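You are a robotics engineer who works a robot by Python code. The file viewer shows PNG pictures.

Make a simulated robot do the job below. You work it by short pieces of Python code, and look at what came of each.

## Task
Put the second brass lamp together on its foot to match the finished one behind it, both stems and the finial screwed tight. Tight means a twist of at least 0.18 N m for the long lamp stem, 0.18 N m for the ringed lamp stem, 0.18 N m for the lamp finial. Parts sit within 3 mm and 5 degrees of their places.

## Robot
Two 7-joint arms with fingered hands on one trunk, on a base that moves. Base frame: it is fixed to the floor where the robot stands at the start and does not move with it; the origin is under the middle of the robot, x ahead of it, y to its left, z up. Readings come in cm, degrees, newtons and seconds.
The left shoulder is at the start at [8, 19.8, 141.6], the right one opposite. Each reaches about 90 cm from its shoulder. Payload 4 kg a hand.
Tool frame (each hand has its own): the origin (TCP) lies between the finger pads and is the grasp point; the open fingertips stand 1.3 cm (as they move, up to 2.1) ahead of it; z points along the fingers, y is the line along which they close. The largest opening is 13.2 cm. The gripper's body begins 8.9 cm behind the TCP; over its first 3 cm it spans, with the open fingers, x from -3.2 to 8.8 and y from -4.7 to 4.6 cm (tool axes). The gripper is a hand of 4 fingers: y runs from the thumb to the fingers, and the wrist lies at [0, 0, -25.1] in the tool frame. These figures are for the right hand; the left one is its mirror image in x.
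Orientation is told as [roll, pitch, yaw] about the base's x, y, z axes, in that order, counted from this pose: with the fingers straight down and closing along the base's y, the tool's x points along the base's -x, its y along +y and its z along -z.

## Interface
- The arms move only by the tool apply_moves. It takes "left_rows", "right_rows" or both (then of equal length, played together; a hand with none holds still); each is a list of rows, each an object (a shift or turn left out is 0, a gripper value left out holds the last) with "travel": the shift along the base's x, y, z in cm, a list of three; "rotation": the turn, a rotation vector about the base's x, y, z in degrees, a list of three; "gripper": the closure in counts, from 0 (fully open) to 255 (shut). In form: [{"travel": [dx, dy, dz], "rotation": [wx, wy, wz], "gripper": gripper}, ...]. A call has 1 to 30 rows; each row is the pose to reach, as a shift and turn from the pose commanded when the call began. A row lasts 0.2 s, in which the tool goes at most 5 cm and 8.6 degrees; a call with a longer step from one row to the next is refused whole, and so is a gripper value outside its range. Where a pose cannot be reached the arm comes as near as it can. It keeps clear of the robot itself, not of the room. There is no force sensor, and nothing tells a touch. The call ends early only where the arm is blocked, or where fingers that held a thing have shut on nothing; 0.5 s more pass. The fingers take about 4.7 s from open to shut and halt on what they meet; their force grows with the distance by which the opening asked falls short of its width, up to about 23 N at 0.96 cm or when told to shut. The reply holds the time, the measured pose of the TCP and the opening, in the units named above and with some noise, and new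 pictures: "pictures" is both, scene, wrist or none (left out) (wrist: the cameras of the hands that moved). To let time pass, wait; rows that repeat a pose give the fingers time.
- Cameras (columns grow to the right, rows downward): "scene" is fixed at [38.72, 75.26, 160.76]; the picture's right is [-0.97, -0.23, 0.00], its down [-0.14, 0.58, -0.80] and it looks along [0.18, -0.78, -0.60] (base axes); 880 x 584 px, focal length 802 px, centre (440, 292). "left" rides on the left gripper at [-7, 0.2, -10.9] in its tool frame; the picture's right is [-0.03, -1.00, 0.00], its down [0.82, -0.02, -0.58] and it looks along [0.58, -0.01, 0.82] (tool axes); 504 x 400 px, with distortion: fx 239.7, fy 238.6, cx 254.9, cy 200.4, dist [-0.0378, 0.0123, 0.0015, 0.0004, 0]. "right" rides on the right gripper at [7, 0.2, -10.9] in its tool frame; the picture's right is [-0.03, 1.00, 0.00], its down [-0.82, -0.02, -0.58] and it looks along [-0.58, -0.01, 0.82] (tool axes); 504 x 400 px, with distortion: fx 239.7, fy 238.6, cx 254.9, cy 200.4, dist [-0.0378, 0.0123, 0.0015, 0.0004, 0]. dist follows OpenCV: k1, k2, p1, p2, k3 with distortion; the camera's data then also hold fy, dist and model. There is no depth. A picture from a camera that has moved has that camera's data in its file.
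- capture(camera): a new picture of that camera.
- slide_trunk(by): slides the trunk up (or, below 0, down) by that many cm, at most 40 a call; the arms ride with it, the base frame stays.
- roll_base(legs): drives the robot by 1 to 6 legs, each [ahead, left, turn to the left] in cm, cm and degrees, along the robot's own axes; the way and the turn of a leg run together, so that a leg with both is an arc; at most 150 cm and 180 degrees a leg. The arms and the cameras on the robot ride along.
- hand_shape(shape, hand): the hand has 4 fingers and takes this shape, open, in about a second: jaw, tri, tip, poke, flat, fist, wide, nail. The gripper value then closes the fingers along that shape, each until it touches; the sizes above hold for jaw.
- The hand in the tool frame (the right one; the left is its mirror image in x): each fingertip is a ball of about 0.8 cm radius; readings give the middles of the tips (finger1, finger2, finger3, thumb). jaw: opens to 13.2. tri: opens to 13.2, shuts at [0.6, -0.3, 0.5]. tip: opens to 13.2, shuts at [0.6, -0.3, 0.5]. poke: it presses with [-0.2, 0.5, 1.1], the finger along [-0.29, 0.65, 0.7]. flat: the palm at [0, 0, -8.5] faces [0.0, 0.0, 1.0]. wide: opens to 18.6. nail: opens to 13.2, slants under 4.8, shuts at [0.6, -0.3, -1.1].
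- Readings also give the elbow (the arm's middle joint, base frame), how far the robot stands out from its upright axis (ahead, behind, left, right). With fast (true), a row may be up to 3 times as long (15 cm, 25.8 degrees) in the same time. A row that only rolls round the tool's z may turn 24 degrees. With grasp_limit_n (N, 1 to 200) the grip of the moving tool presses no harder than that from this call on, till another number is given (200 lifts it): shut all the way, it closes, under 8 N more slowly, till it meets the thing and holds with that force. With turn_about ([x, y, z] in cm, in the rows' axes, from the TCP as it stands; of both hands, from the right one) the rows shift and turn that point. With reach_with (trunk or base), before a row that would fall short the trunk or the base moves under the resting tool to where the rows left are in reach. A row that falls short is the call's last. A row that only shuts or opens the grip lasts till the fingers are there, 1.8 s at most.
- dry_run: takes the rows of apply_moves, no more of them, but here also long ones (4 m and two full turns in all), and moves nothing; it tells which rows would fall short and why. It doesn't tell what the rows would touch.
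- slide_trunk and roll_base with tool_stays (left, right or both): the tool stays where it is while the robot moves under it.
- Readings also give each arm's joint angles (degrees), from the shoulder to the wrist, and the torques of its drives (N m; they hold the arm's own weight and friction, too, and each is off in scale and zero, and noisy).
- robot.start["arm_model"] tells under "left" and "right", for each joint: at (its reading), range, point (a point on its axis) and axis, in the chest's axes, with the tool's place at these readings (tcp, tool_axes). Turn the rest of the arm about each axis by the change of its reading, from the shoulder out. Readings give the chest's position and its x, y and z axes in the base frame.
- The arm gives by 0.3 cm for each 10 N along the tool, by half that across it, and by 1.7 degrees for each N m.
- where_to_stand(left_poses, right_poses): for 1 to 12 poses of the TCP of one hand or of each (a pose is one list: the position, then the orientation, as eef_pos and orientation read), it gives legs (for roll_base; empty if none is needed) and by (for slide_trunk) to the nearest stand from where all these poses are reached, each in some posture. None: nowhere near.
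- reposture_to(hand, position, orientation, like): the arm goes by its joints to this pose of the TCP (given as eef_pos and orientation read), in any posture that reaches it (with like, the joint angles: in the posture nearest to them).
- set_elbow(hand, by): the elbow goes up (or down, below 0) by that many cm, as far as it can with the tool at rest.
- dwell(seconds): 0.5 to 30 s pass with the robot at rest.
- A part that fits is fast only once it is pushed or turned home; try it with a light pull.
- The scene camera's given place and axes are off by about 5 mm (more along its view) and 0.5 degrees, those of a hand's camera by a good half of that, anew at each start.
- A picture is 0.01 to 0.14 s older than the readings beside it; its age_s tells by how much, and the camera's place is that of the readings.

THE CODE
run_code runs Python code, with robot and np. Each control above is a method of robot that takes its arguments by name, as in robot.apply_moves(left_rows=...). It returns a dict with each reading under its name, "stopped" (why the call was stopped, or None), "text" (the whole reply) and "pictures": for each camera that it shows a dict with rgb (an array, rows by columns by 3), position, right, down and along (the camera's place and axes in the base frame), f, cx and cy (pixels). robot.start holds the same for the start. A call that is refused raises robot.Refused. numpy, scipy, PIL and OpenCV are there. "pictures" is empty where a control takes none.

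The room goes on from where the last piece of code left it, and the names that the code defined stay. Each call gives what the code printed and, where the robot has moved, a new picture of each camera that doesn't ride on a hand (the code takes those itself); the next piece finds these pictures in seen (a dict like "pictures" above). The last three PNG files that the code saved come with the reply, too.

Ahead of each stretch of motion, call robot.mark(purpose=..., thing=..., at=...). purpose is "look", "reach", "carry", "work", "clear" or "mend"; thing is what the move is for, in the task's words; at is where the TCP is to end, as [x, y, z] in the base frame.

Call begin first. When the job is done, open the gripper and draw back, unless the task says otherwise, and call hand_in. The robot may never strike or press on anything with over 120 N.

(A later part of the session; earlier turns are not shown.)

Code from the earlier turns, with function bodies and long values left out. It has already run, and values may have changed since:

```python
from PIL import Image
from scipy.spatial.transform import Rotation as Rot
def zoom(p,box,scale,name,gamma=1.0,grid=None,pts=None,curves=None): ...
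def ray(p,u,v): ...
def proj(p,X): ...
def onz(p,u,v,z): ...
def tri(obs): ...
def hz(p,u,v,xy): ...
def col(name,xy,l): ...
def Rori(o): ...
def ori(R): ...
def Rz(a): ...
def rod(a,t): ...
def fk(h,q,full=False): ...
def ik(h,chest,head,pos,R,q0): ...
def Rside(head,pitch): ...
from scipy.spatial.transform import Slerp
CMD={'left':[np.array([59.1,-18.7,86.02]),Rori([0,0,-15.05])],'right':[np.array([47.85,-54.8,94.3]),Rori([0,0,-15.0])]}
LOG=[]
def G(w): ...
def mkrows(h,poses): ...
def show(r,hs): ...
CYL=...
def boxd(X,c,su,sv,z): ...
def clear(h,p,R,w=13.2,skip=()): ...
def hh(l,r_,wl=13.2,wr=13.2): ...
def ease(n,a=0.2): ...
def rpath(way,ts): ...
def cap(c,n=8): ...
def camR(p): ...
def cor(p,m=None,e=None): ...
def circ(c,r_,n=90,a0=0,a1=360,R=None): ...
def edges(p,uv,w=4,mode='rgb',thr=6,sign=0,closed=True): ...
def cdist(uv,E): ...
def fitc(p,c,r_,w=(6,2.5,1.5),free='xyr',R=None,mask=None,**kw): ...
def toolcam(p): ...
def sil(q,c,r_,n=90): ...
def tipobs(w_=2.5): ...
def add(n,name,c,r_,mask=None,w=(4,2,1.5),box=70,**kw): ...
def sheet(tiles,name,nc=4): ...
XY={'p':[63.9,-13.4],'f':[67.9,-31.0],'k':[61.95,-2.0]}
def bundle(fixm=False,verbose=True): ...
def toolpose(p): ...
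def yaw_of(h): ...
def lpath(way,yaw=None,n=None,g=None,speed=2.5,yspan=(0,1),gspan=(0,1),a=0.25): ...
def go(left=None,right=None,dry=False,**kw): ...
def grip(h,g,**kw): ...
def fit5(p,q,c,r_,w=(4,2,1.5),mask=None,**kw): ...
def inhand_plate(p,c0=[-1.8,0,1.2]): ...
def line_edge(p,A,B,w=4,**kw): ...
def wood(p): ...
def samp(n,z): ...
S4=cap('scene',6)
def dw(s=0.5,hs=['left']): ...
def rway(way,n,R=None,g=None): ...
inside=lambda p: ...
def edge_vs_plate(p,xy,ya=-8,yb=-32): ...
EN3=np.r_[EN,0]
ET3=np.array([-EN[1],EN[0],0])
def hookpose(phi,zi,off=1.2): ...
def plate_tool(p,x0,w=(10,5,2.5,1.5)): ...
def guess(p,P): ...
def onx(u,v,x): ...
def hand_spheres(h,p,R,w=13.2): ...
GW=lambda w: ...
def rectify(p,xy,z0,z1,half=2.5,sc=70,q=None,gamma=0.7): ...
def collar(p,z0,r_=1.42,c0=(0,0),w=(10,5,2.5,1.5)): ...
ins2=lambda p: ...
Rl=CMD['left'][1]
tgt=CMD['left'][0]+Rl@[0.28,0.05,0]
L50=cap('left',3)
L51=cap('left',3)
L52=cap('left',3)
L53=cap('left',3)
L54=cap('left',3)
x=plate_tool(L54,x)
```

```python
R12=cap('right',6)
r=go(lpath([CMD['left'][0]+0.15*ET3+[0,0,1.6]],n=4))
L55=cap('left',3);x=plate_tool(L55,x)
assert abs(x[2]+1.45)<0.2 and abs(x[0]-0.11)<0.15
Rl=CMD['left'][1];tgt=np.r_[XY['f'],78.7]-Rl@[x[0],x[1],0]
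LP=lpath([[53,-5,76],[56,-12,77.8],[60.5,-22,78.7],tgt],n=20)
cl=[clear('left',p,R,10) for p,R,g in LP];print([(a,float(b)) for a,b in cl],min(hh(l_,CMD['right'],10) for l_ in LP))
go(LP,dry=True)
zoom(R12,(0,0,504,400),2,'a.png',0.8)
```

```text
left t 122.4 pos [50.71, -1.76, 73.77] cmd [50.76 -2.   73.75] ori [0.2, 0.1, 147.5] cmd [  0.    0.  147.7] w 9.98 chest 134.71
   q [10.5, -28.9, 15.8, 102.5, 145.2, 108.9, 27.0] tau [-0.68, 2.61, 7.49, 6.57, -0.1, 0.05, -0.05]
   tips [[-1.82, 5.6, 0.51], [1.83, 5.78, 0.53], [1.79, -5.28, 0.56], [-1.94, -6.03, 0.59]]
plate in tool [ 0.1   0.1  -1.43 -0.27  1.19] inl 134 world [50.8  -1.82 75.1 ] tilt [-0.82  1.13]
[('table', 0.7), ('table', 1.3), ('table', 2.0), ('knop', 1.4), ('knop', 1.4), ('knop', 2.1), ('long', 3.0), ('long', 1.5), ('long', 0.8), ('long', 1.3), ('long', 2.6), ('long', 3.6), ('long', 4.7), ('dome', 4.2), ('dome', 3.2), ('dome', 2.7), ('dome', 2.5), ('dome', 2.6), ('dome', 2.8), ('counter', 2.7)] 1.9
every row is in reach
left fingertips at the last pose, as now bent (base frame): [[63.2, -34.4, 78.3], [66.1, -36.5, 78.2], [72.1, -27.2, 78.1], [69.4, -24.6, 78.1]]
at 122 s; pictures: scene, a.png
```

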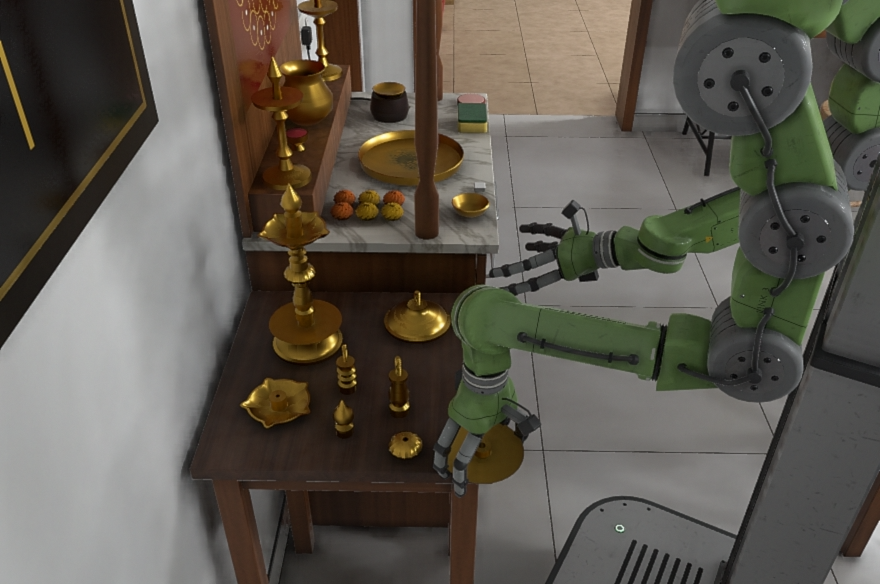

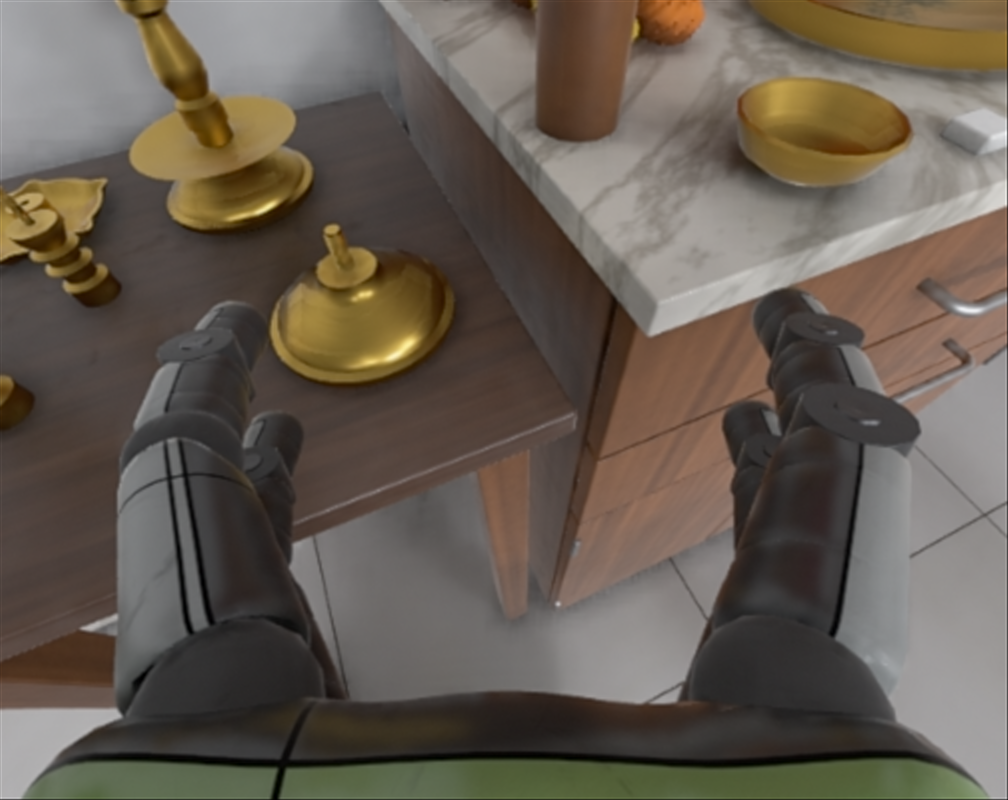

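```python
def level(R,tilt):  # tilt: world xy of the part's up axis, degrees
    return Rot.from_rotvec([tilt[1],-tilt[0],0],degrees=True).as_matrix()@R
Rt=level(Rl,[-0.7,1.0]);xp=x.copy()
tgt=np.r_[XY['f'],78.7]-np.r_[(Rt@[x[0],x[1],x[2]+0.5])[:2],0]
LP=lpath([[52.6,-5,76],[55,-12,77.8],[60.5,-22,78.7],tgt],n=20)
sl=Slerp([0,1],Rot.from_matrix([Rl,Rt]));LP=[(p,sl(min(s,1)).as_matrix(),None) for (p,_,_),s in zip(LP,ease(20))]
print(min(clear('left',p,R,10)[1] for p,R,g in LP[2:]),min(hh(l_,CMD['right'],10) for l_ in LP))
r=go(LP)
L56=cap('left',6);R13=cap('right',8);S6=cap('scene',8);x=plate_tool(L56,xp)
zoom(L56,(0,0,504,400),2,'a.png',0.8,curves=[proj(cor(L56),circ(np.r_[XY['f'],72.75],5.77,60))]);zoom(R13,(60,30,280,210),5,'b.png',0.8)
```

```text
1.6 2.0
left t 127.6 pos [67.86, -30.8, 78.85] cmd [ 67.79 -30.77  78.7 ] ori [-0.4, -1.2, 147.3] cmd [ -0.47  -1.13 147.7 ] w 10.0 chest 134.57
   q [-23.3, 25.4, 8.4, 56.3, 143.5, 111.3, 59.6] tau [-0.07, 16.37, 12.48, 6.96, -0.03, 0.03, -0.08]
   tips [[-1.82, 5.6, 0.51], [1.83, 5.78, 0.53], [1.79, -5.28, 0.56], [-1.68, -5.98, 0.65]]
plate in tool [ 0.1   0.11 -1.44 -0.25  1.31] inl 134 world [ 67.86 -30.85  80.05] tilt [-0.22 -0.03]
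at 128 s; pictures: scene, a.png, b.png
```

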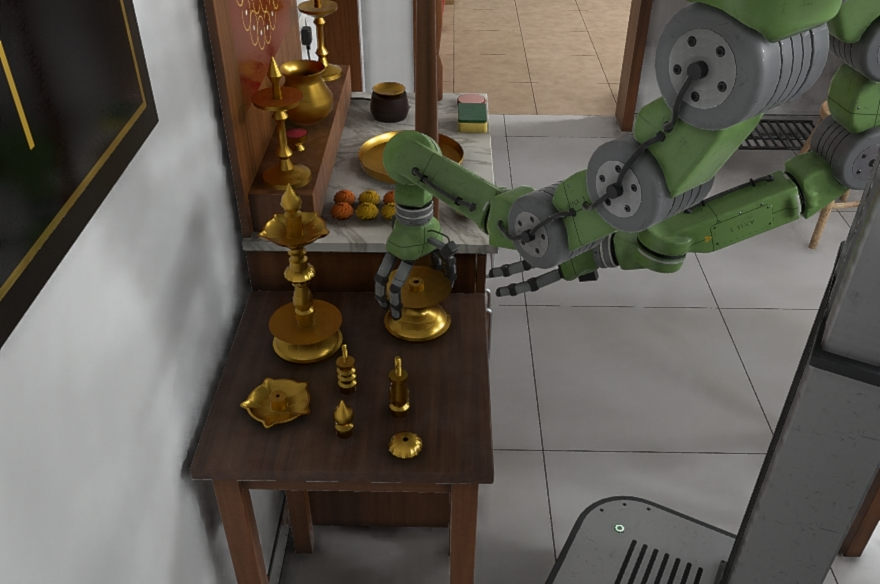

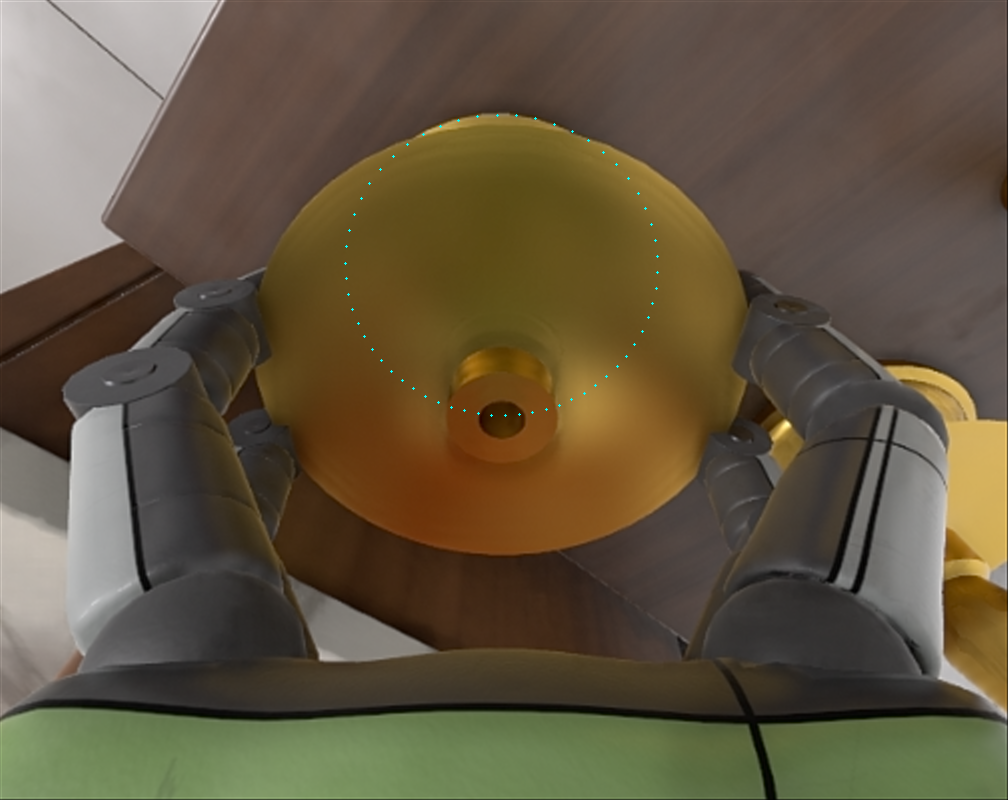

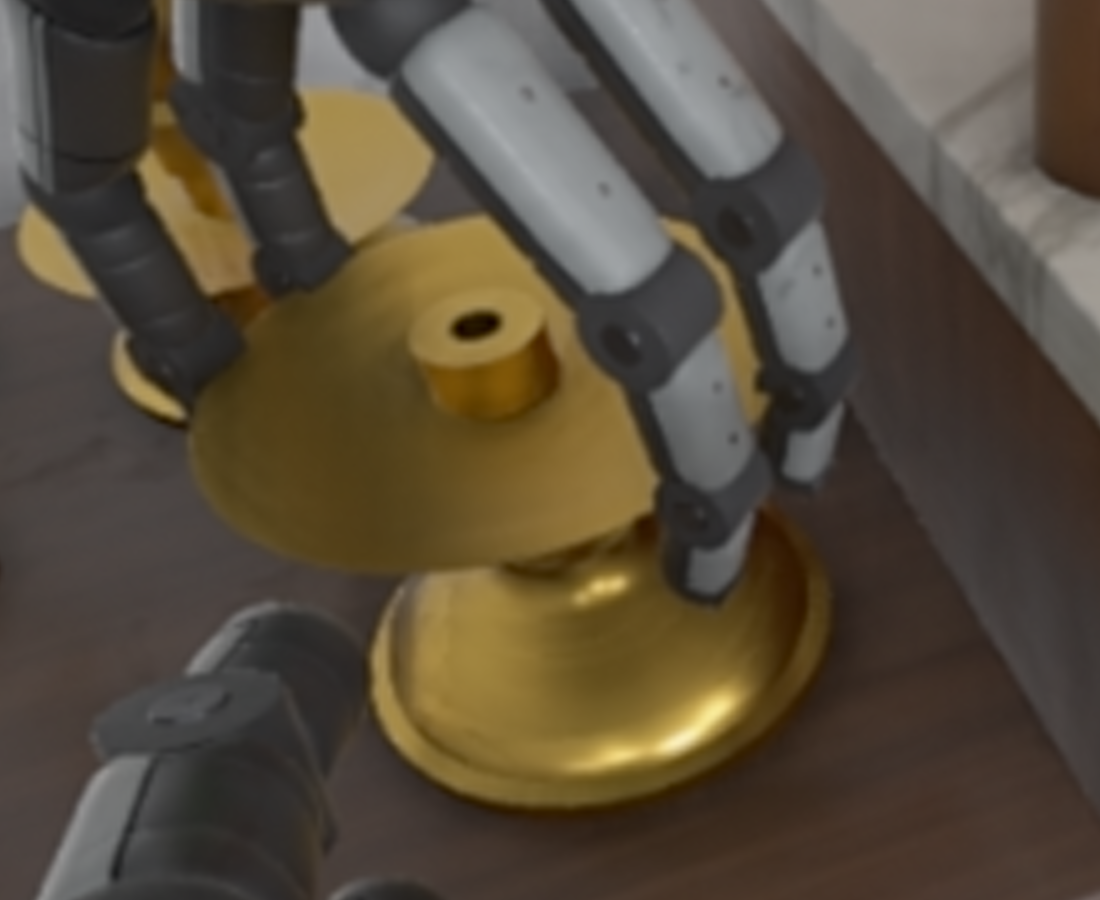

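```python
def lat(p,X,ref=None):
    ref=XY['f'] if ref is None else ref
    d=np.array(ref)-cor(p)['position'][:2];d/=np.linalg.norm(d);s=np.array([d[1],-d[0]]);v=np.array(X)[:2]-ref
    return np.array([v@s,v@d]),s
def frim(p,mask=None): return fitc(p,np.r_[XY['f'],72.75],5.8,w=(3,2,1.5),mode='l',sign=-1,thr=8,free='xy',mask=mask)[0]
m=lambda E:E[:,1]>158
a=frim(R12,m);b=frim(R13,m);print('foot rim',a,b)
st=fitc(R12,np.r_[XY['f'],76.16],1.7,w=(3,2,1.5),mode='l',sign=-1,free='xy')[0];print('top',st,lat(R12,st))
st=fitc(R12,np.r_[st[:2],78.77],0.39,w=(1.5,1.2),mode='l',sign=-1,free='xy')[0];print('stud',st,lat(R12,st))
h=fitc(R13,onz(cor(R13),155,95,81.0),0.5,w=(2,1.5),mode='l',sign=1)[0];print('hole',h,lat(R13,h))
h=fitc(S6,np.r_[XY['f'],81.0],0.48,w=(2,1.5),mode='l',sign=1)[0];print('S hole',h,lat(S6,h))
st=fitc(S4,np.r_[XY['f'],76.16],1.7,w=(2,1.5),mode='l',sign=-1,free='xy')[0];print('S top',lat(S4,st)[0],lat(S4,frim(S4,lambda E:E[:,1]>320))[0])
print('L foot',frim(L56,lambda E:(E[:,1]<68)))
Image.fromarray(np.hstack([rectify(p,XY['f'],74,83,sc=70) for p in (R12,R13,S4,S6)])).save('a.png')
```

```text
foot rim [ 67.84 -31.07  72.75] [ 67.86 -31.01  72.75]
top [ 67.77 -31.07  76.16] (array([ 0.14, -0.1 ]), array([ 0.25, -0.97]))
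stud [ 67.74 -31.09  78.77] (array([ 0.14, -0.13]), array([ 0.25, -0.97]))
hole [ 67.91 -30.86  81.  ] (array([-0.04,  0.08]), array([ 0.26, -0.97]))
S hole [ 67.94 -30.84  81.  ] (array([-0.12, -0.04]), array([-0.96, -0.27]))
S top [-0.35  0.23] [ 0.   -0.08]
L foot [ 67.79 -31.02  72.75]
at 128 s; pictures: a.png
```

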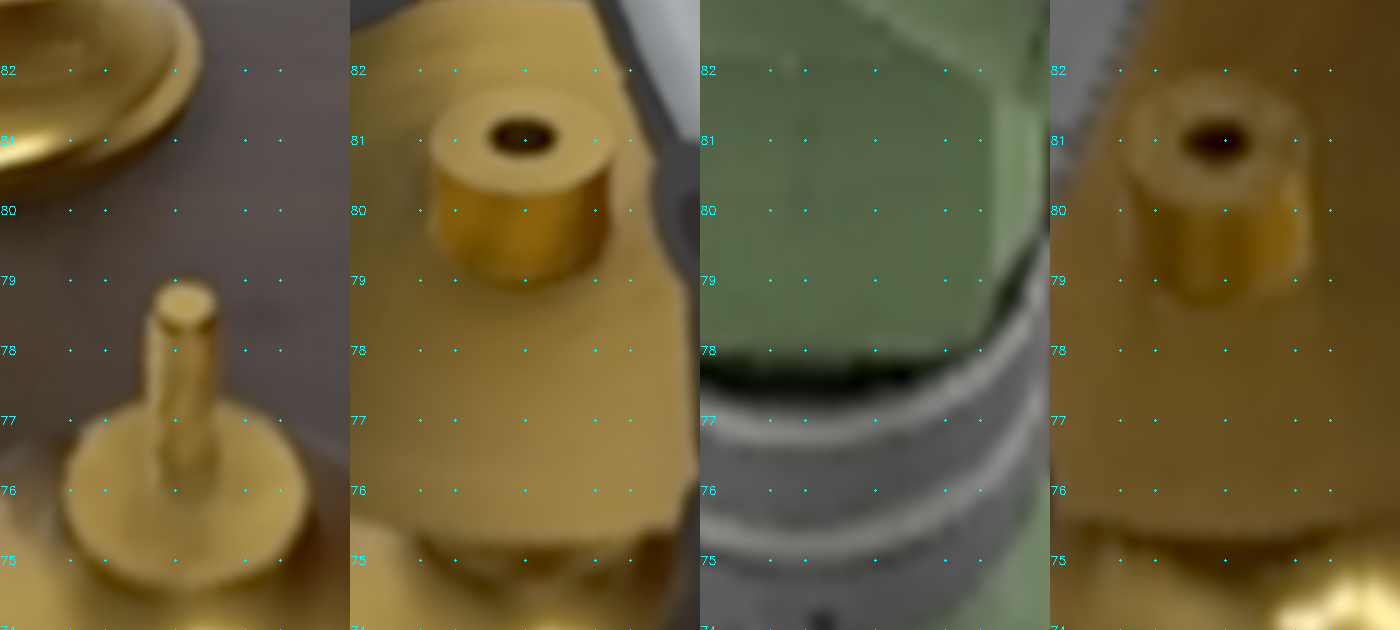

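```python
p0=CMD['left'][0]+[-0.08,-0.16,0]
r=go([(p0-[0,0,z],Rt,None) for z in (0.05,0.25,0.55,0.9,1.2,1.4)])
L57=cap('left',3);x=plate_tool(L57,xp);R14=cap('right',4)
h=fitc(R14,np.r_[XY['f'],79.6],0.5,w=(3,2,1.5),mode='l',sign=1)[0];print('hole',h,lat(R14,h)[0],frim(R14,m))
```

```text
left t 129.3 pos [67.77, -30.81, 77.35] cmd [ 67.71 -30.93  77.3 ] ori [-0.4, -1.2, 147.4] cmd [ -0.47  -1.13 147.7 ] w 10.0 chest 134.57
   q [-23.6, 26.6, 6.5, 54.4, 145.3, 107.7, 61.7] tau [-0.7, 14.76, 11.69, 6.89, 0.28, 0.37, -0.13]
   tips [[-1.82, 5.6, 0.51], [1.83, 5.78, 0.53], [1.8, -5.28, 0.46], [-1.68, -5.98, 0.65]]
plate in tool [ 0.11  0.1  -1.44 -0.26  1.43] inl 130 world [ 67.69 -31.02  78.82] tilt [-0.37  0.06]
hole [ 67.8 -31.   79.6] [ 0.07 -0.06] [ 67.86 -31.01  72.75]
at 129 s; pictures: scene
```

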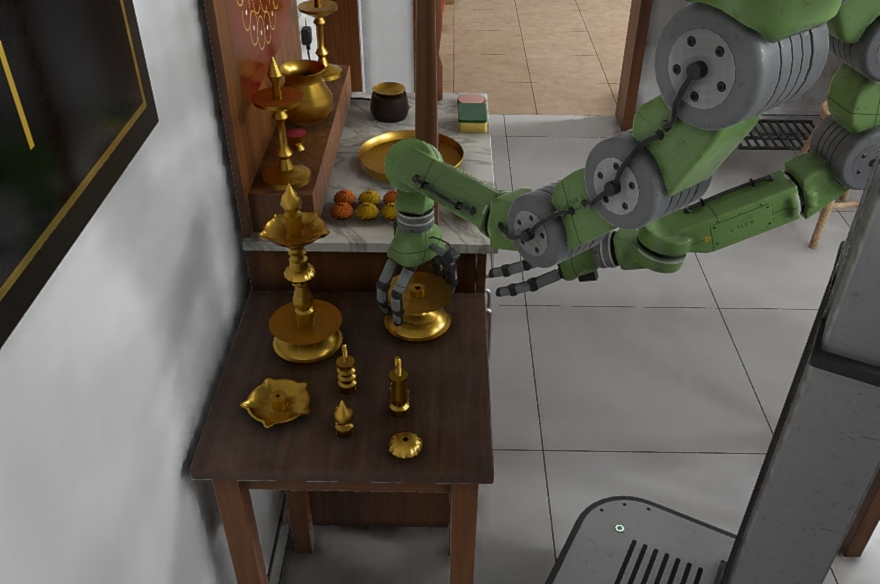

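```python
p0=CMD['left'][0]+[0.04,0.04,0]
r=go([(p0-[0,0,z],Rt,None) for z in (0.2,0.6,1.1,1.55,1.85,1.95)])
L58=cap('left',3);x=plate_tool(L58,xp);R15=cap('right',4)
zoom(L58,(0,0,504,400),2,'a.png',0.8);zoom(R15,(60,30,280,210),5,'b.png',0.8)
```

```text
left t 131.0 pos [67.8, -30.76, 75.47] cmd [ 67.75 -30.89  75.35] ori [-0.4, -1.2, 147.4] cmd [ -0.47  -1.13 147.7 ] w 9.96 chest 134.57
   q [-23.4, 28.8, 3.8, 51.0, 148.0, 102.1, 64.2] tau [-0.07, 15.16, 11.25, 6.31, -0.1, 0.09, -0.12]
   tips [[-1.82, 5.6, 0.51], [1.83, 5.78, 0.53], [1.8, -5.28, 0.46], [-1.68, -5.98, 0.65]]
plate in tool [ 0.09  0.11 -1.45 -0.33  1.23] inl 134 world [ 67.8  -30.91  76.93] tilt [-0.18 -0.03]
at 131 s; pictures: scene, a.png, b.png
```

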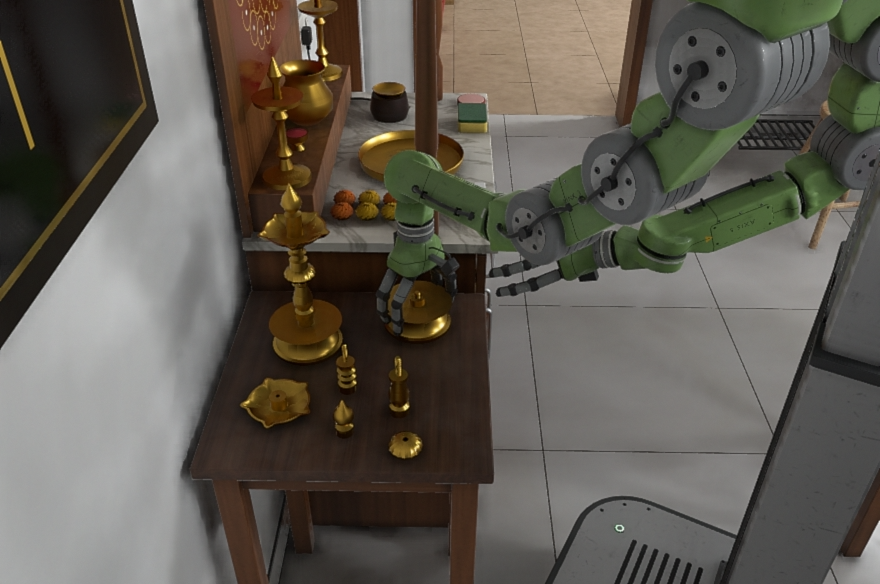

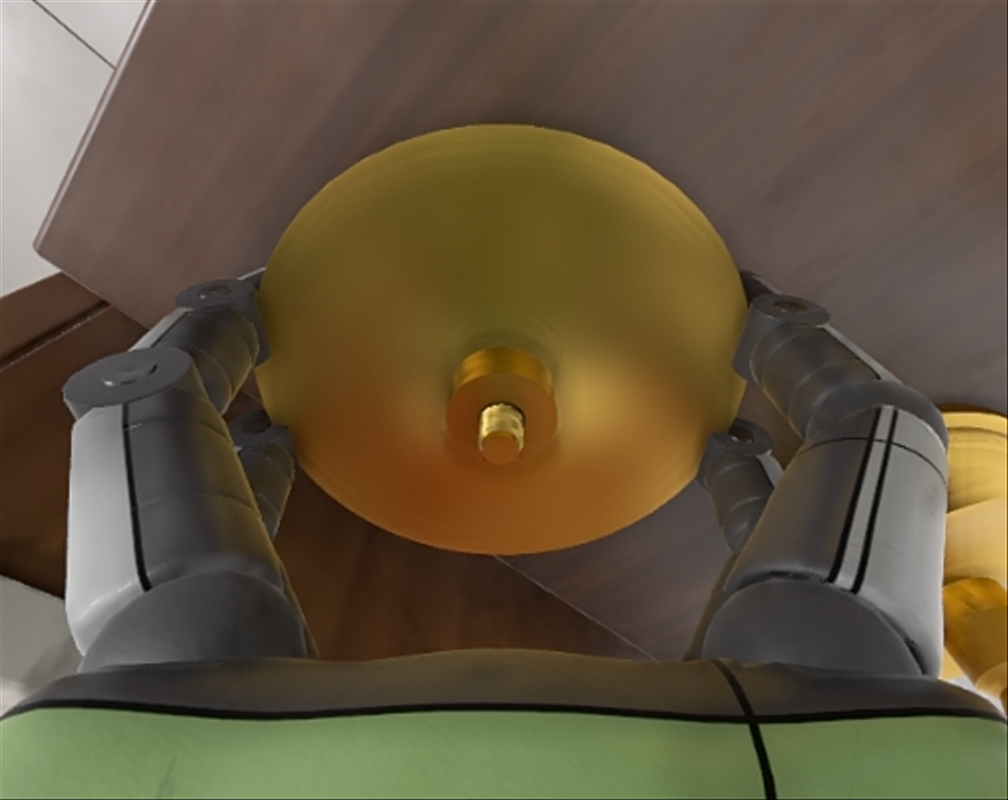

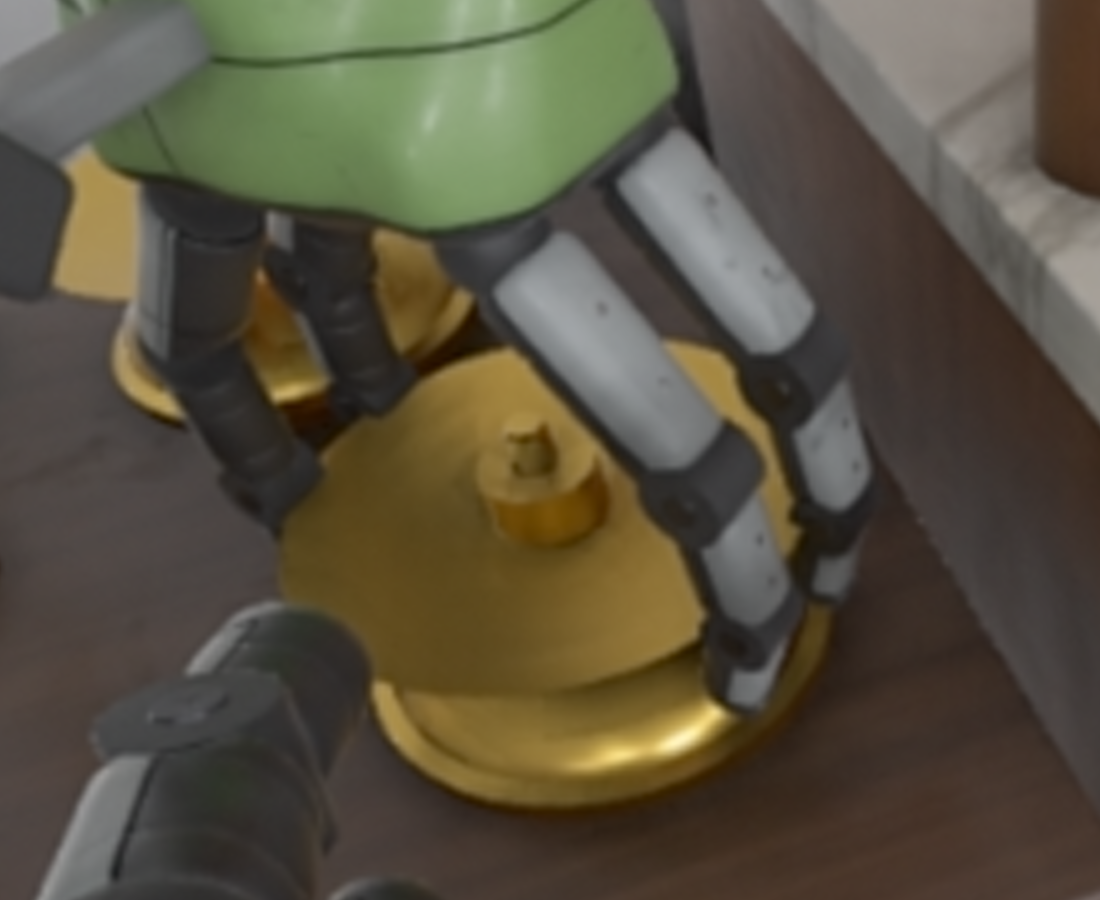

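```python
robot.mark(purpose='clear',thing='lamp drip plate',at=[*XY['f'],81])
r=grip('left',G(12.4))
L59=cap('left',4);x=plate_tool(L59,xp)
assert min(abs(t[1]) for t in r['left_fingertips'])>6.75
CYL['plate']=(*XY['f'],5.97,76.2,76.85)
tgt=np.r_[XY['long']+[-0.05,-0.08],76.1]
robot.mark(purpose='reach',thing='long lamp stem',at=tgt.tolist())
p0=CMD['left'][0]
LP=lpath([p0+[0,0,4],[67,-25,84.5],[65.6,-14.5,85.6],np.r_[tgt[:2]+[0,-0.6],83.3],np.r_[tgt[:2],80],tgt],yaw=250,n=22,g=(12.4,3.6),gspan=(0.12,0.9),yspan=(0.1,0.8))
cl=[clear('left',p,R,13.2*(1-g/255)) for p,R,g in LP];print([(a,float(b)) for a,b in cl],min(hh(l_,CMD['right'],12.4) for l_ in LP))
assert min(b for a,b in cl[5:])>0.6
r=go(LP)
L60=cap('left',3);c,E=collar(L60,-3.35)
R16=cap('right',6);print(fit5(R16,cor(R16),[67.8,-31,76.85],5.97,mode='l',sign=-1,thr=6)[0])
zoom(R16,(60,30,280,210),5,'b.png',0.8);zoom(L60,(104,60,404,360),3,'a.png',0.8,curves=[E])
```

```text
left t 132.4 pos [67.67, -30.74, 75.41] cmd [ 67.75 -30.89  75.35] ori [-0.4, -1.2, 147.4] cmd [ -0.47  -1.13 147.7 ] w 12.42 chest 134.57
   q [-23.4, 28.6, 3.7, 51.1, 148.0, 101.9, 64.2] tau [-0.3, 15.2, 11.11, 5.9, -0.03, 0.0, -0.1]
   tips [[-1.77, 7.12, 0.55], [1.83, 7.02, 0.53], [1.84, -7.01, 0.48], [-1.92, -7.13, 0.55]]
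plate in tool [ 0.19  0.17 -1.55 -0.41  1.04] inl 151 world [ 67.71 -30.83  76.82] tilt [-0.01 -0.04]
[('plate', 0.3), ('plate', 0.4), ('plate', 0.5), ('plate', 1.5), ('counter', 2.3), ('stud', 3.9), ('stud', 3.6), ('stud', 4.1), ('stud', 4.7), ('stud', 5.5), ('lstud', 4.3), ('lstud', 2.9), ('lstud', 2.0), ('lstud', 1.6), ('lstud', 1.5), ('lstud', 1.9), ('long', 1.8), ('long', 0.8), ('long', 0.8), ('long', 0.8), ('long', 0.8), ('long', 0.8)] 5.2
left t 137.2 pos [65.0, -9.47, 76.11] cmd [65.13 -9.5  76.1 ] ori [0.0, 0.1, -110.5] cmd [   0.    0. -110.] w 3.52 chest 134.57
   q [0.3, 1.1, 8.1, 86.7, 140.1, 118.1, 134.4] tau [-0.62, 8.18, 8.84, 6.43, 0.03, -0.06, -0.02]
   tips [[-1.83, 2.61, 0.46], [1.7, 2.66, 0.55], [1.74, -2.63, 0.57], [-1.75, -2.6, 0.51]]
collar [ 0.18  0.07 -3.2 ] 110 0.15
[ 67.75 -30.94  76.78   0.1    0.08]
at 137 s; pictures: scene, b.png, a.png
```

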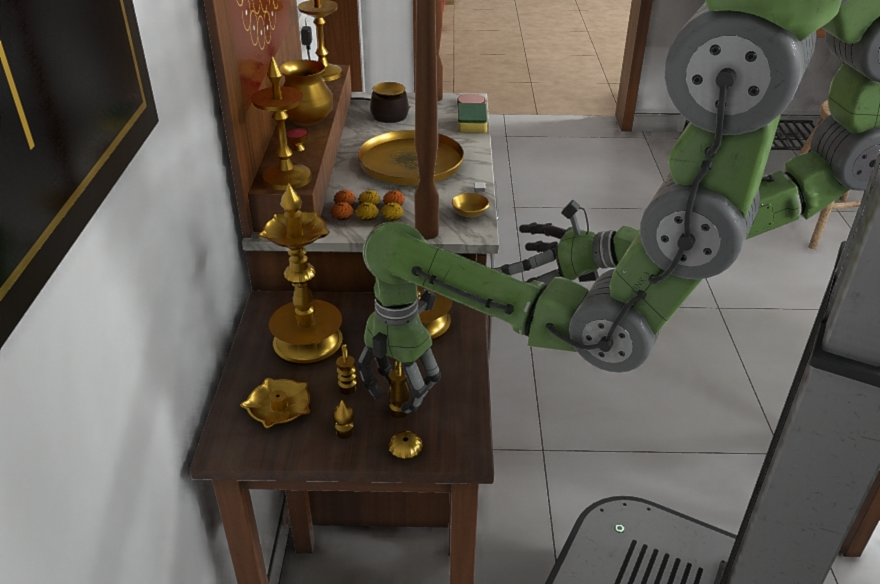

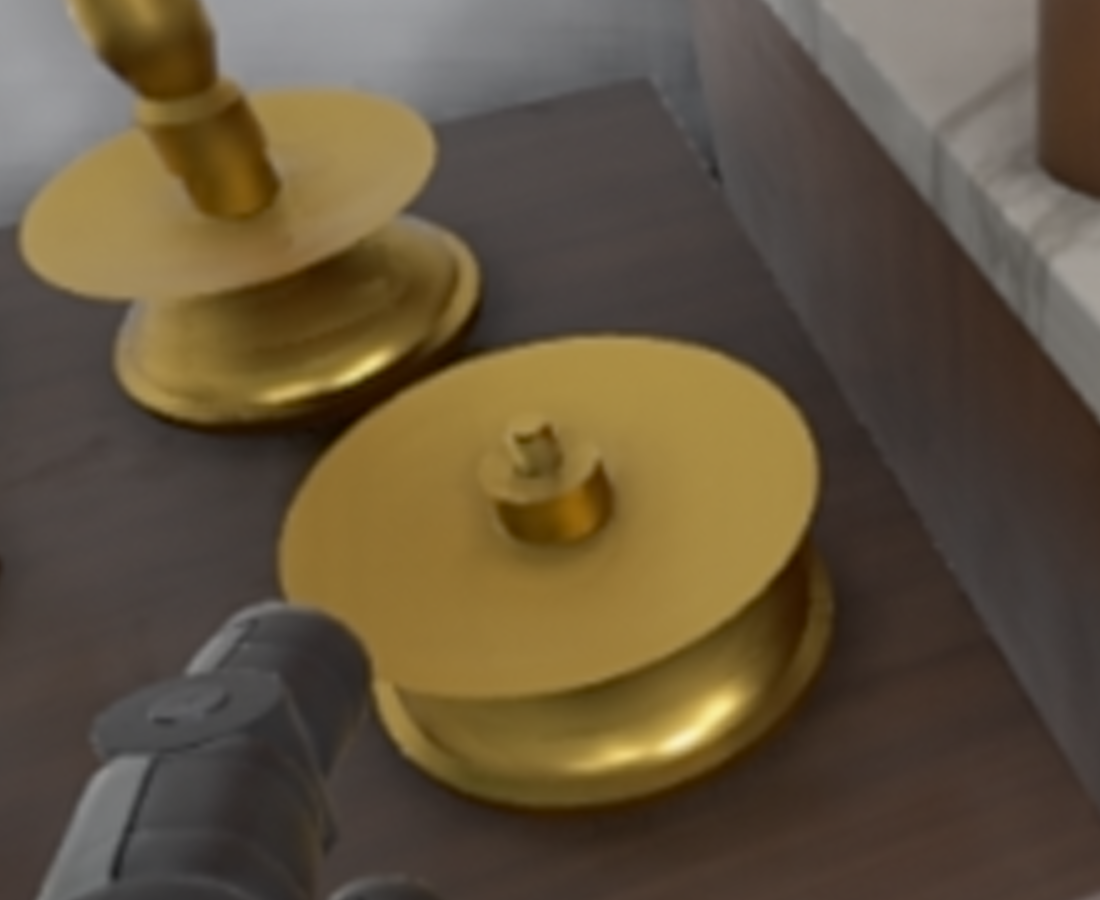

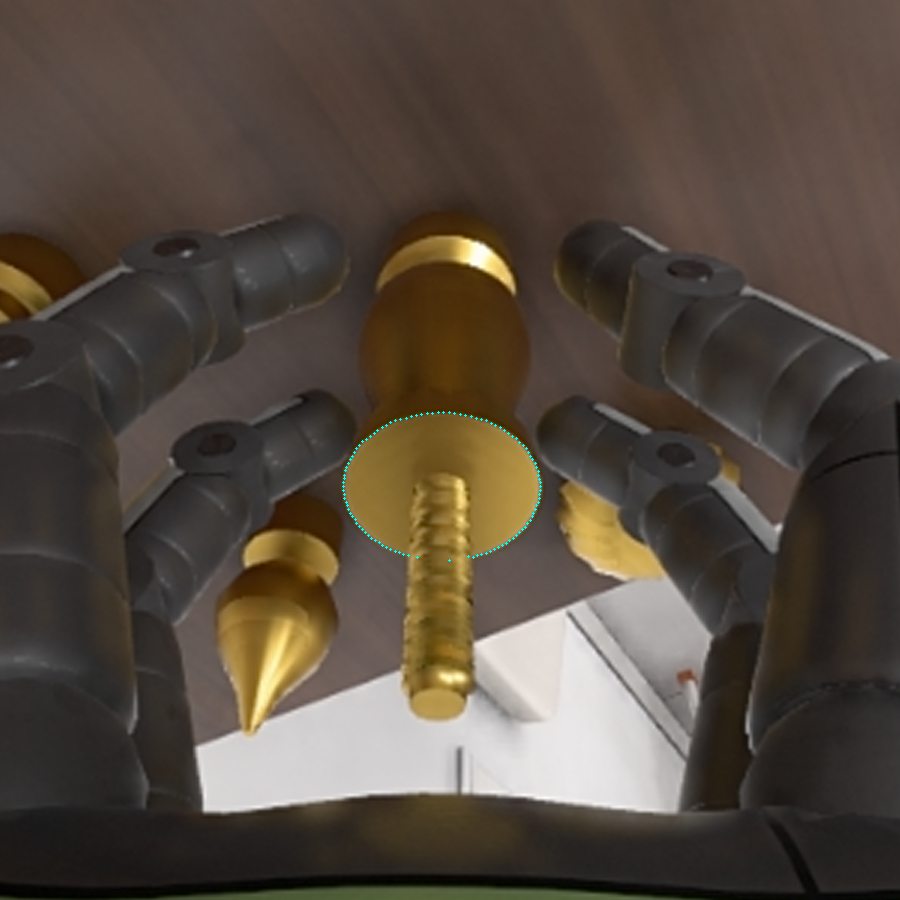

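```python
import inspect
S=cap('scene');L=cap('left');Rr=cap('right')
zoom(S,(0,0,880,584),1.5,'s.png',0.8);zoom(L,(0,0,504,400),2,'l.png',0.8);zoom(Rr,(0,0,504,400),2,'r.png',0.8)
print(LOG[-1][0]['text'])
```

```text
time_s: 137.2
left_eef_pos: [65.0, -9.47, 76.11]
left_orientation: [0.0, 0.1, -110.5]
left_gripper_width: 3.52
left_shape: jaw
left_fingertips: [[-1.83, 2.61, 0.46], [1.7, 2.66, 0.55], [1.74, -2.63, 0.57], [-1.75, -2.6, 0.51]]
left_joint angles: [0.3, 1.1, 8.1, 86.7, 140.1, 118.1, 134.4]
left_joint torques: [-0.62, 8.18, 8.84, 6.43, 0.03, -0.06, -0.02]
left_elbow: [35.35, -1.6, 102.0]
right_eef_pos: [52.49, -38.0, 83.63]
right_orientation: [0.0, 68.3, 169.8]
right_gripper_width: 13.16
right_shape: jaw
right_fingertips: [[1.85, 7.38, 0.6], [-1.84, 7.42, 0.44], [-1.81, -7.33, 0.45], [1.77, -7.43, 0.49]]
right_joint angles: [-36.7, -51.7, 31.7, 89.0, 88.3, 34.3, -4.0]
right_joint torques: [1.24, -2.35, 4.66, 7.44, -0.59, -0.14, -0.21]
right_elbow: [4.17, -43.66, 107.05]
left joints allow a turn about the tool's z of: [310.0, -30.0]
trunk travel left (down, up): [-75.6, 8.4]
robot x, y, heading: [16.0, -17.18, -15.0]
stands out: [51.9, 27.5, 27.5, 36.4]
chest position: [16.04, -16.95, 134.57]
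chest axes: [[0.9657, -0.2595, -0.0009], [0.2595, 0.9657, 0.0001], [0.0009, -0.0004, 1.0]]
at 137 s; pictures: s.png, l.png, r.png
```

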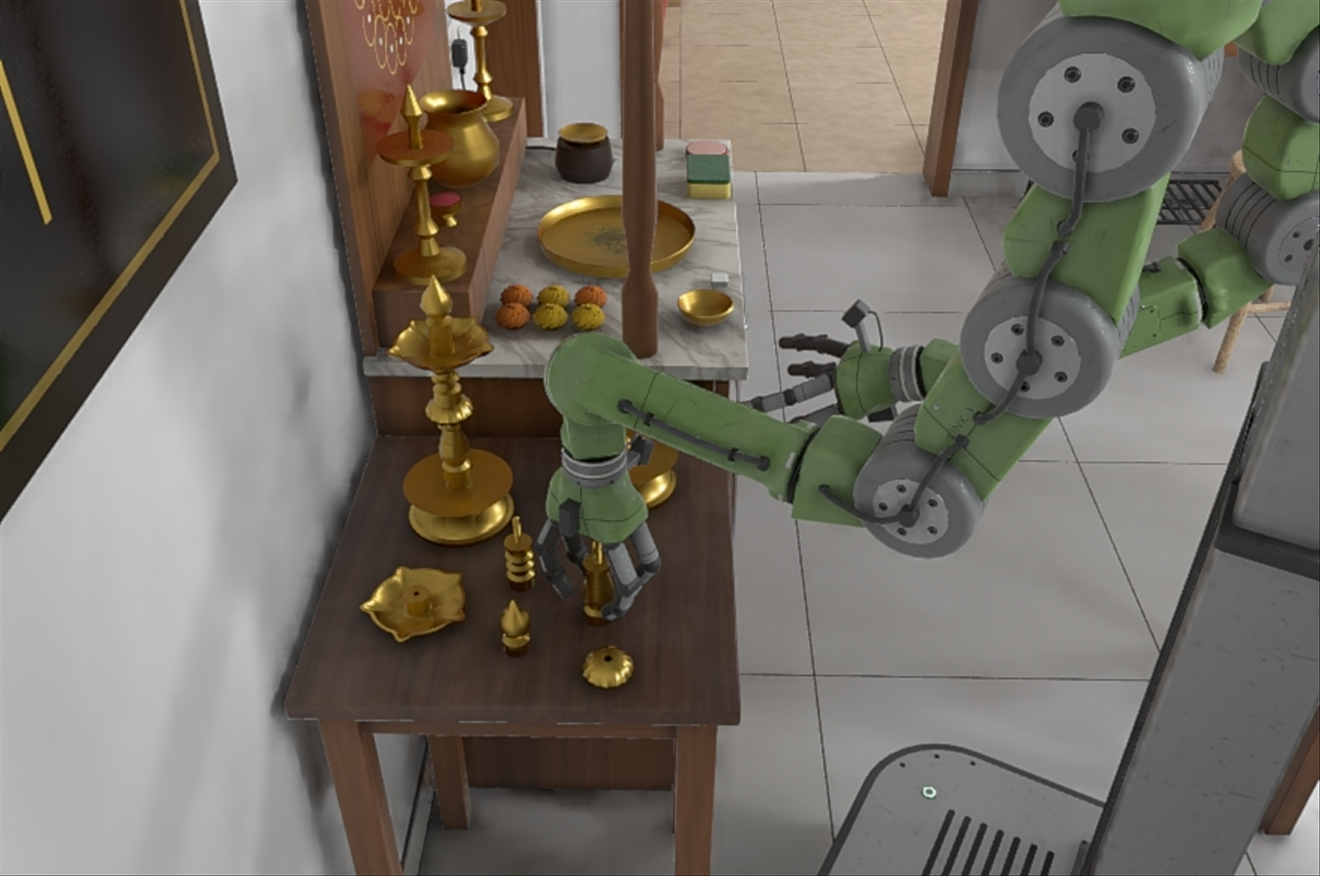

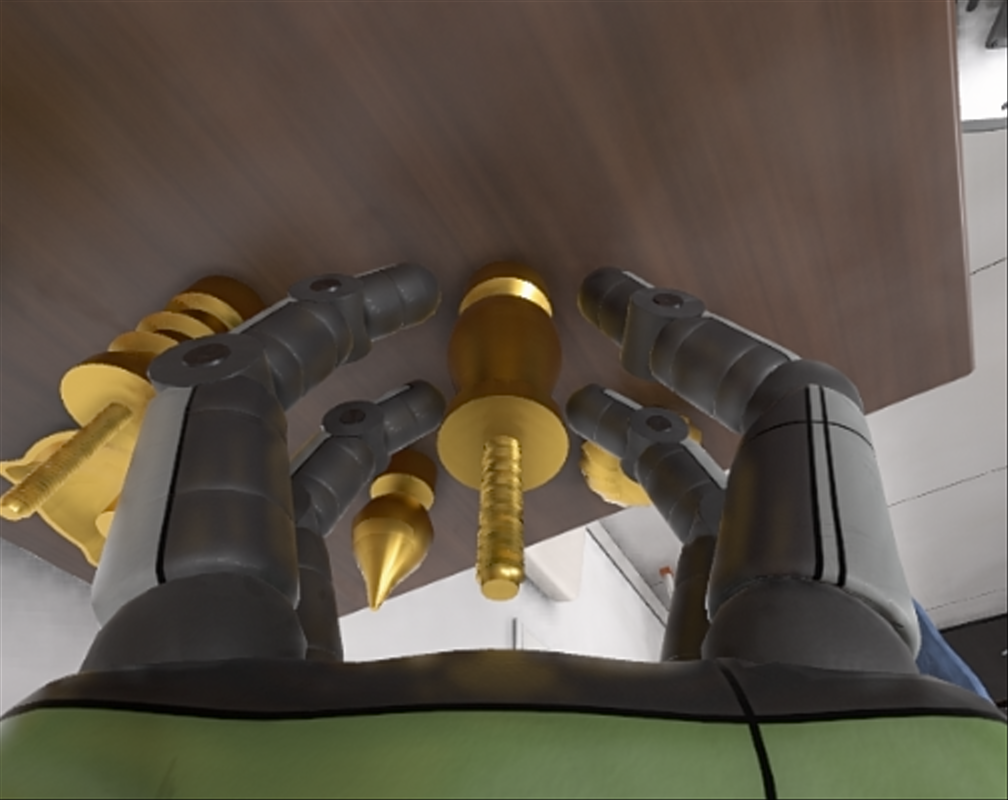

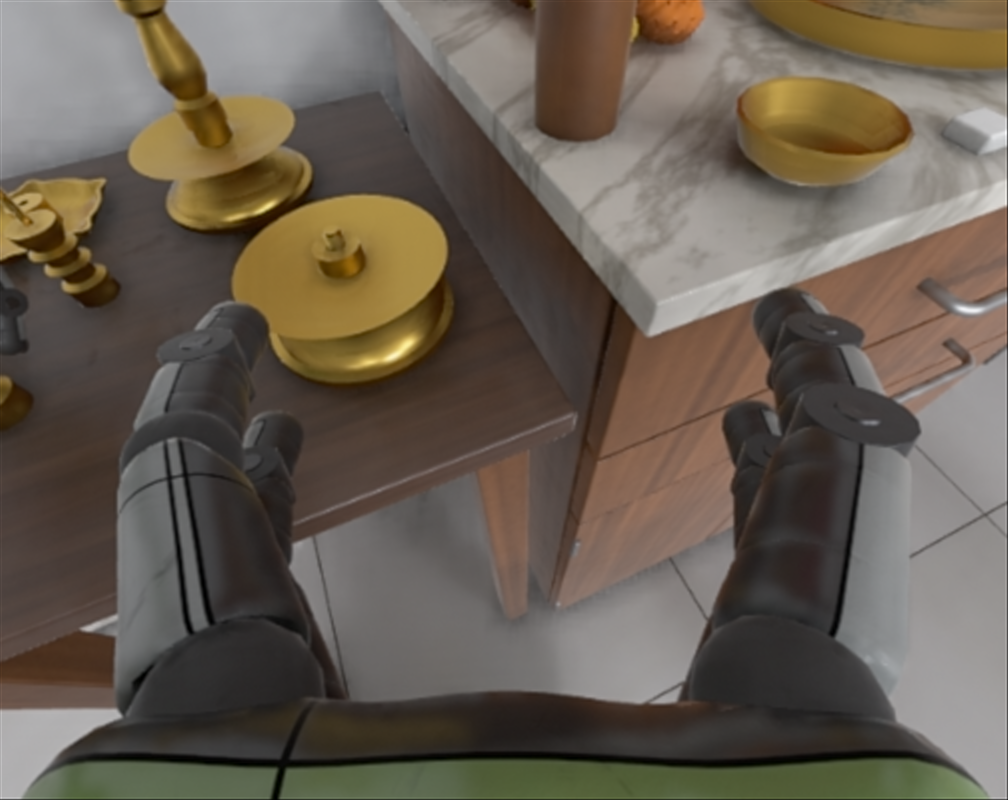

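```python
R=CMD['left'][1];p=CMD['left'][0]+R@[0.15,0.06,0]
robot.mark(purpose='reach',thing='long lamp stem',at=[float(v) for v in p])
go(left=[(p,R,G(3.0)),(p,R,255)],grasp_limit_n=12)
L=cap('left');c,E=collar(L,-3.2)
zoom(L,(180,100,330,320),4,'l.png',0.8,pts=proj(cor(toolcam(L)),[[0,0,-3.3],[0,0,-6.65]]),curves=[proj(cor(toolcam(L)),circ(np.array([0,0,4.15]),1.39,60))])
```

```text
left t 139.5 pos [65.1, -9.4, 76.32] cmd [65.24 -9.38 76.1 ] ori [0.0, 0.1, -110.5] cmd [   0.    0. -110.] w 0.73 chest 134.56
   q [0.5, 1.2, 8.1, 86.6, 140.1, 118.0, 134.3] tau [-0.28, 8.93, 9.48, 6.66, 0.14, 0.06, -0.06]
   tips [[-1.82, 1.16, 0.54], [1.78, 0.8, 0.54], [1.81, -0.82, 0.49], [-1.89, -1.08, 0.35]]
collar [ 0.02 -0.01 -3.22] 110 0.14
at 139 s; pictures: scene, l.png
```

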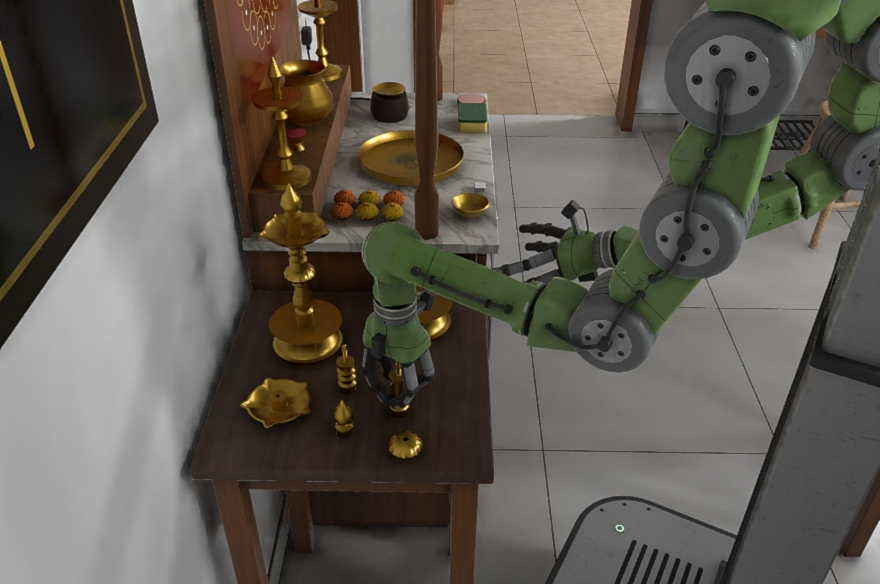

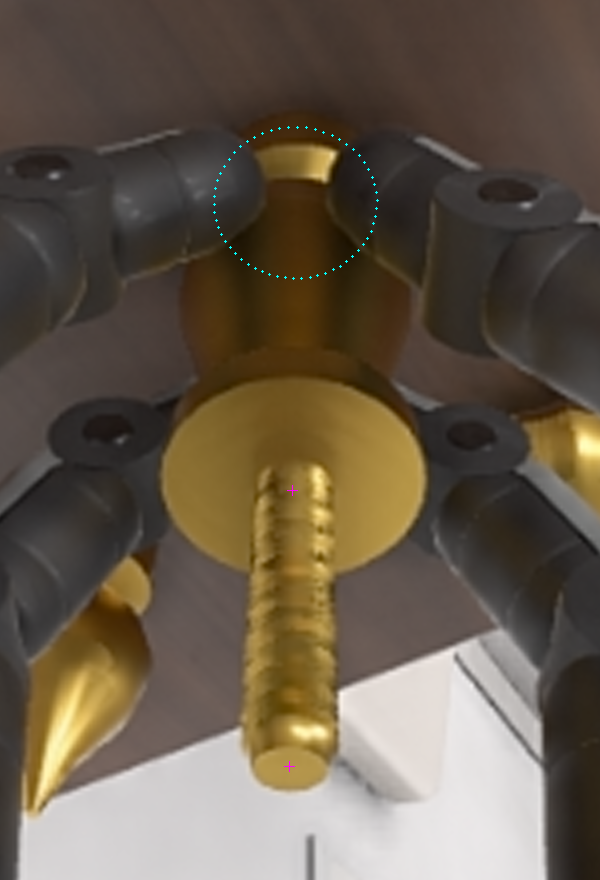

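```python
p0=CMD['left'][0];F=np.array([67.80,-31.0])
rows=lpath([p0+[0,0,2.0],p0+[0.3,-2.5,6.0],[66.6,-20,84.6],[F[0]-0.1,F[1]+2.0,84.7],[F[0],F[1],84.2],[F[0],F[1],83.35]],yaw=255,n=14)
print([clear('left',p,R,0.7,skip=('long','lstud')) for p,R,_ in rows])
print(np.round([p for p,_,_ in rows],2))
go(left=rows,dry=True)
robot.mark(purpose='carry',thing='long lamp stem',at=[float(F[0]),float(F[1]),82.0])
go(left=rows)
S=cap('scene');L=cap('left');Rr=cap('right');c,E=collar(L,-3.2)
a=rectify(S,XY['f'],76,85);b=rectify(Rr,XY['f'],76,85);Image.fromarray(np.hstack([a,b])).save('s.png')
zoom(L,(180,80,330,320),4,'l.png',0.8,pts=proj(cor(toolcam(L)),[[0,0,-3.3],[0,0,-6.65]]),curves=[proj(cor(toolcam(L)),circ(np.array([0,0,4.26]),1.39,60))])
```

```text
[('ring', np.float64(3.1)), ('ring', np.float64(3.2)), ('ring', np.float64(3.8)), ('ring', np.float64(3.7)), ('ring', np.float64(3.9)), ('ring', np.float64(4.7)), ('ring', np.float64(6.0)), ('plate', np.float64(6.7)), ('stud', np.float64(6.2)), ('stud', np.float64(4.9)), ('stud', np.float64(4.3)), ('pillar', np.float64(3.4)), ('pillar', np.float64(2.5)), ('pillar', np.float64(2.5))]
[[ 65.24  -9.38  76.82]
 [ 65.24  -9.38  78.17]
 [ 65.33 -10.1   80.16]
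 [ 65.52 -11.73  81.99]
 [ 65.76 -13.57  83.04]
 [ 66.06 -15.87  83.89]
 [ 66.39 -18.34  84.45]
 [ 66.69 -20.71  84.61]
 [ 67.02 -23.06  84.66]
 [ 67.34 -25.44  84.68]
 [ 67.61 -27.81  84.7 ]
 [ 67.76 -30.02  84.6 ]
 [ 67.8  -31.    84.11]
 [ 67.8  -31.    83.35]]
every row is in reach
left fingertips at the last pose, as now bent (base frame): [[68.4, -32.9, 82.9], [69.0, -29.4, 82.9], [67.4, -28.9, 82.9], [66.2, -32.4, 83.0]]
left t 142.7 pos [67.8, -30.82, 83.34] cmd [ 67.8  -31.    83.35] ori [0.1, 0.1, -105.5] cmd [   0.    0. -105.] w 0.73 chest 134.58
   q [-23.4, 25.3, 5.7, 68.9, 136.5, 124.1, 159.6] tau [-0.37, 16.56, 12.74, 7.18, 0.07, -0.08, -0.06]
   tips [[-1.79, 1.09, 0.49], [1.78, 0.65, 0.5], [1.82, -0.7, 0.5], [-1.89, -1.08, 0.35]]
collar [ 0.01 -0.05 -3.22] 111 0.16
at 143 s; pictures: scene, s.png, l.png
```

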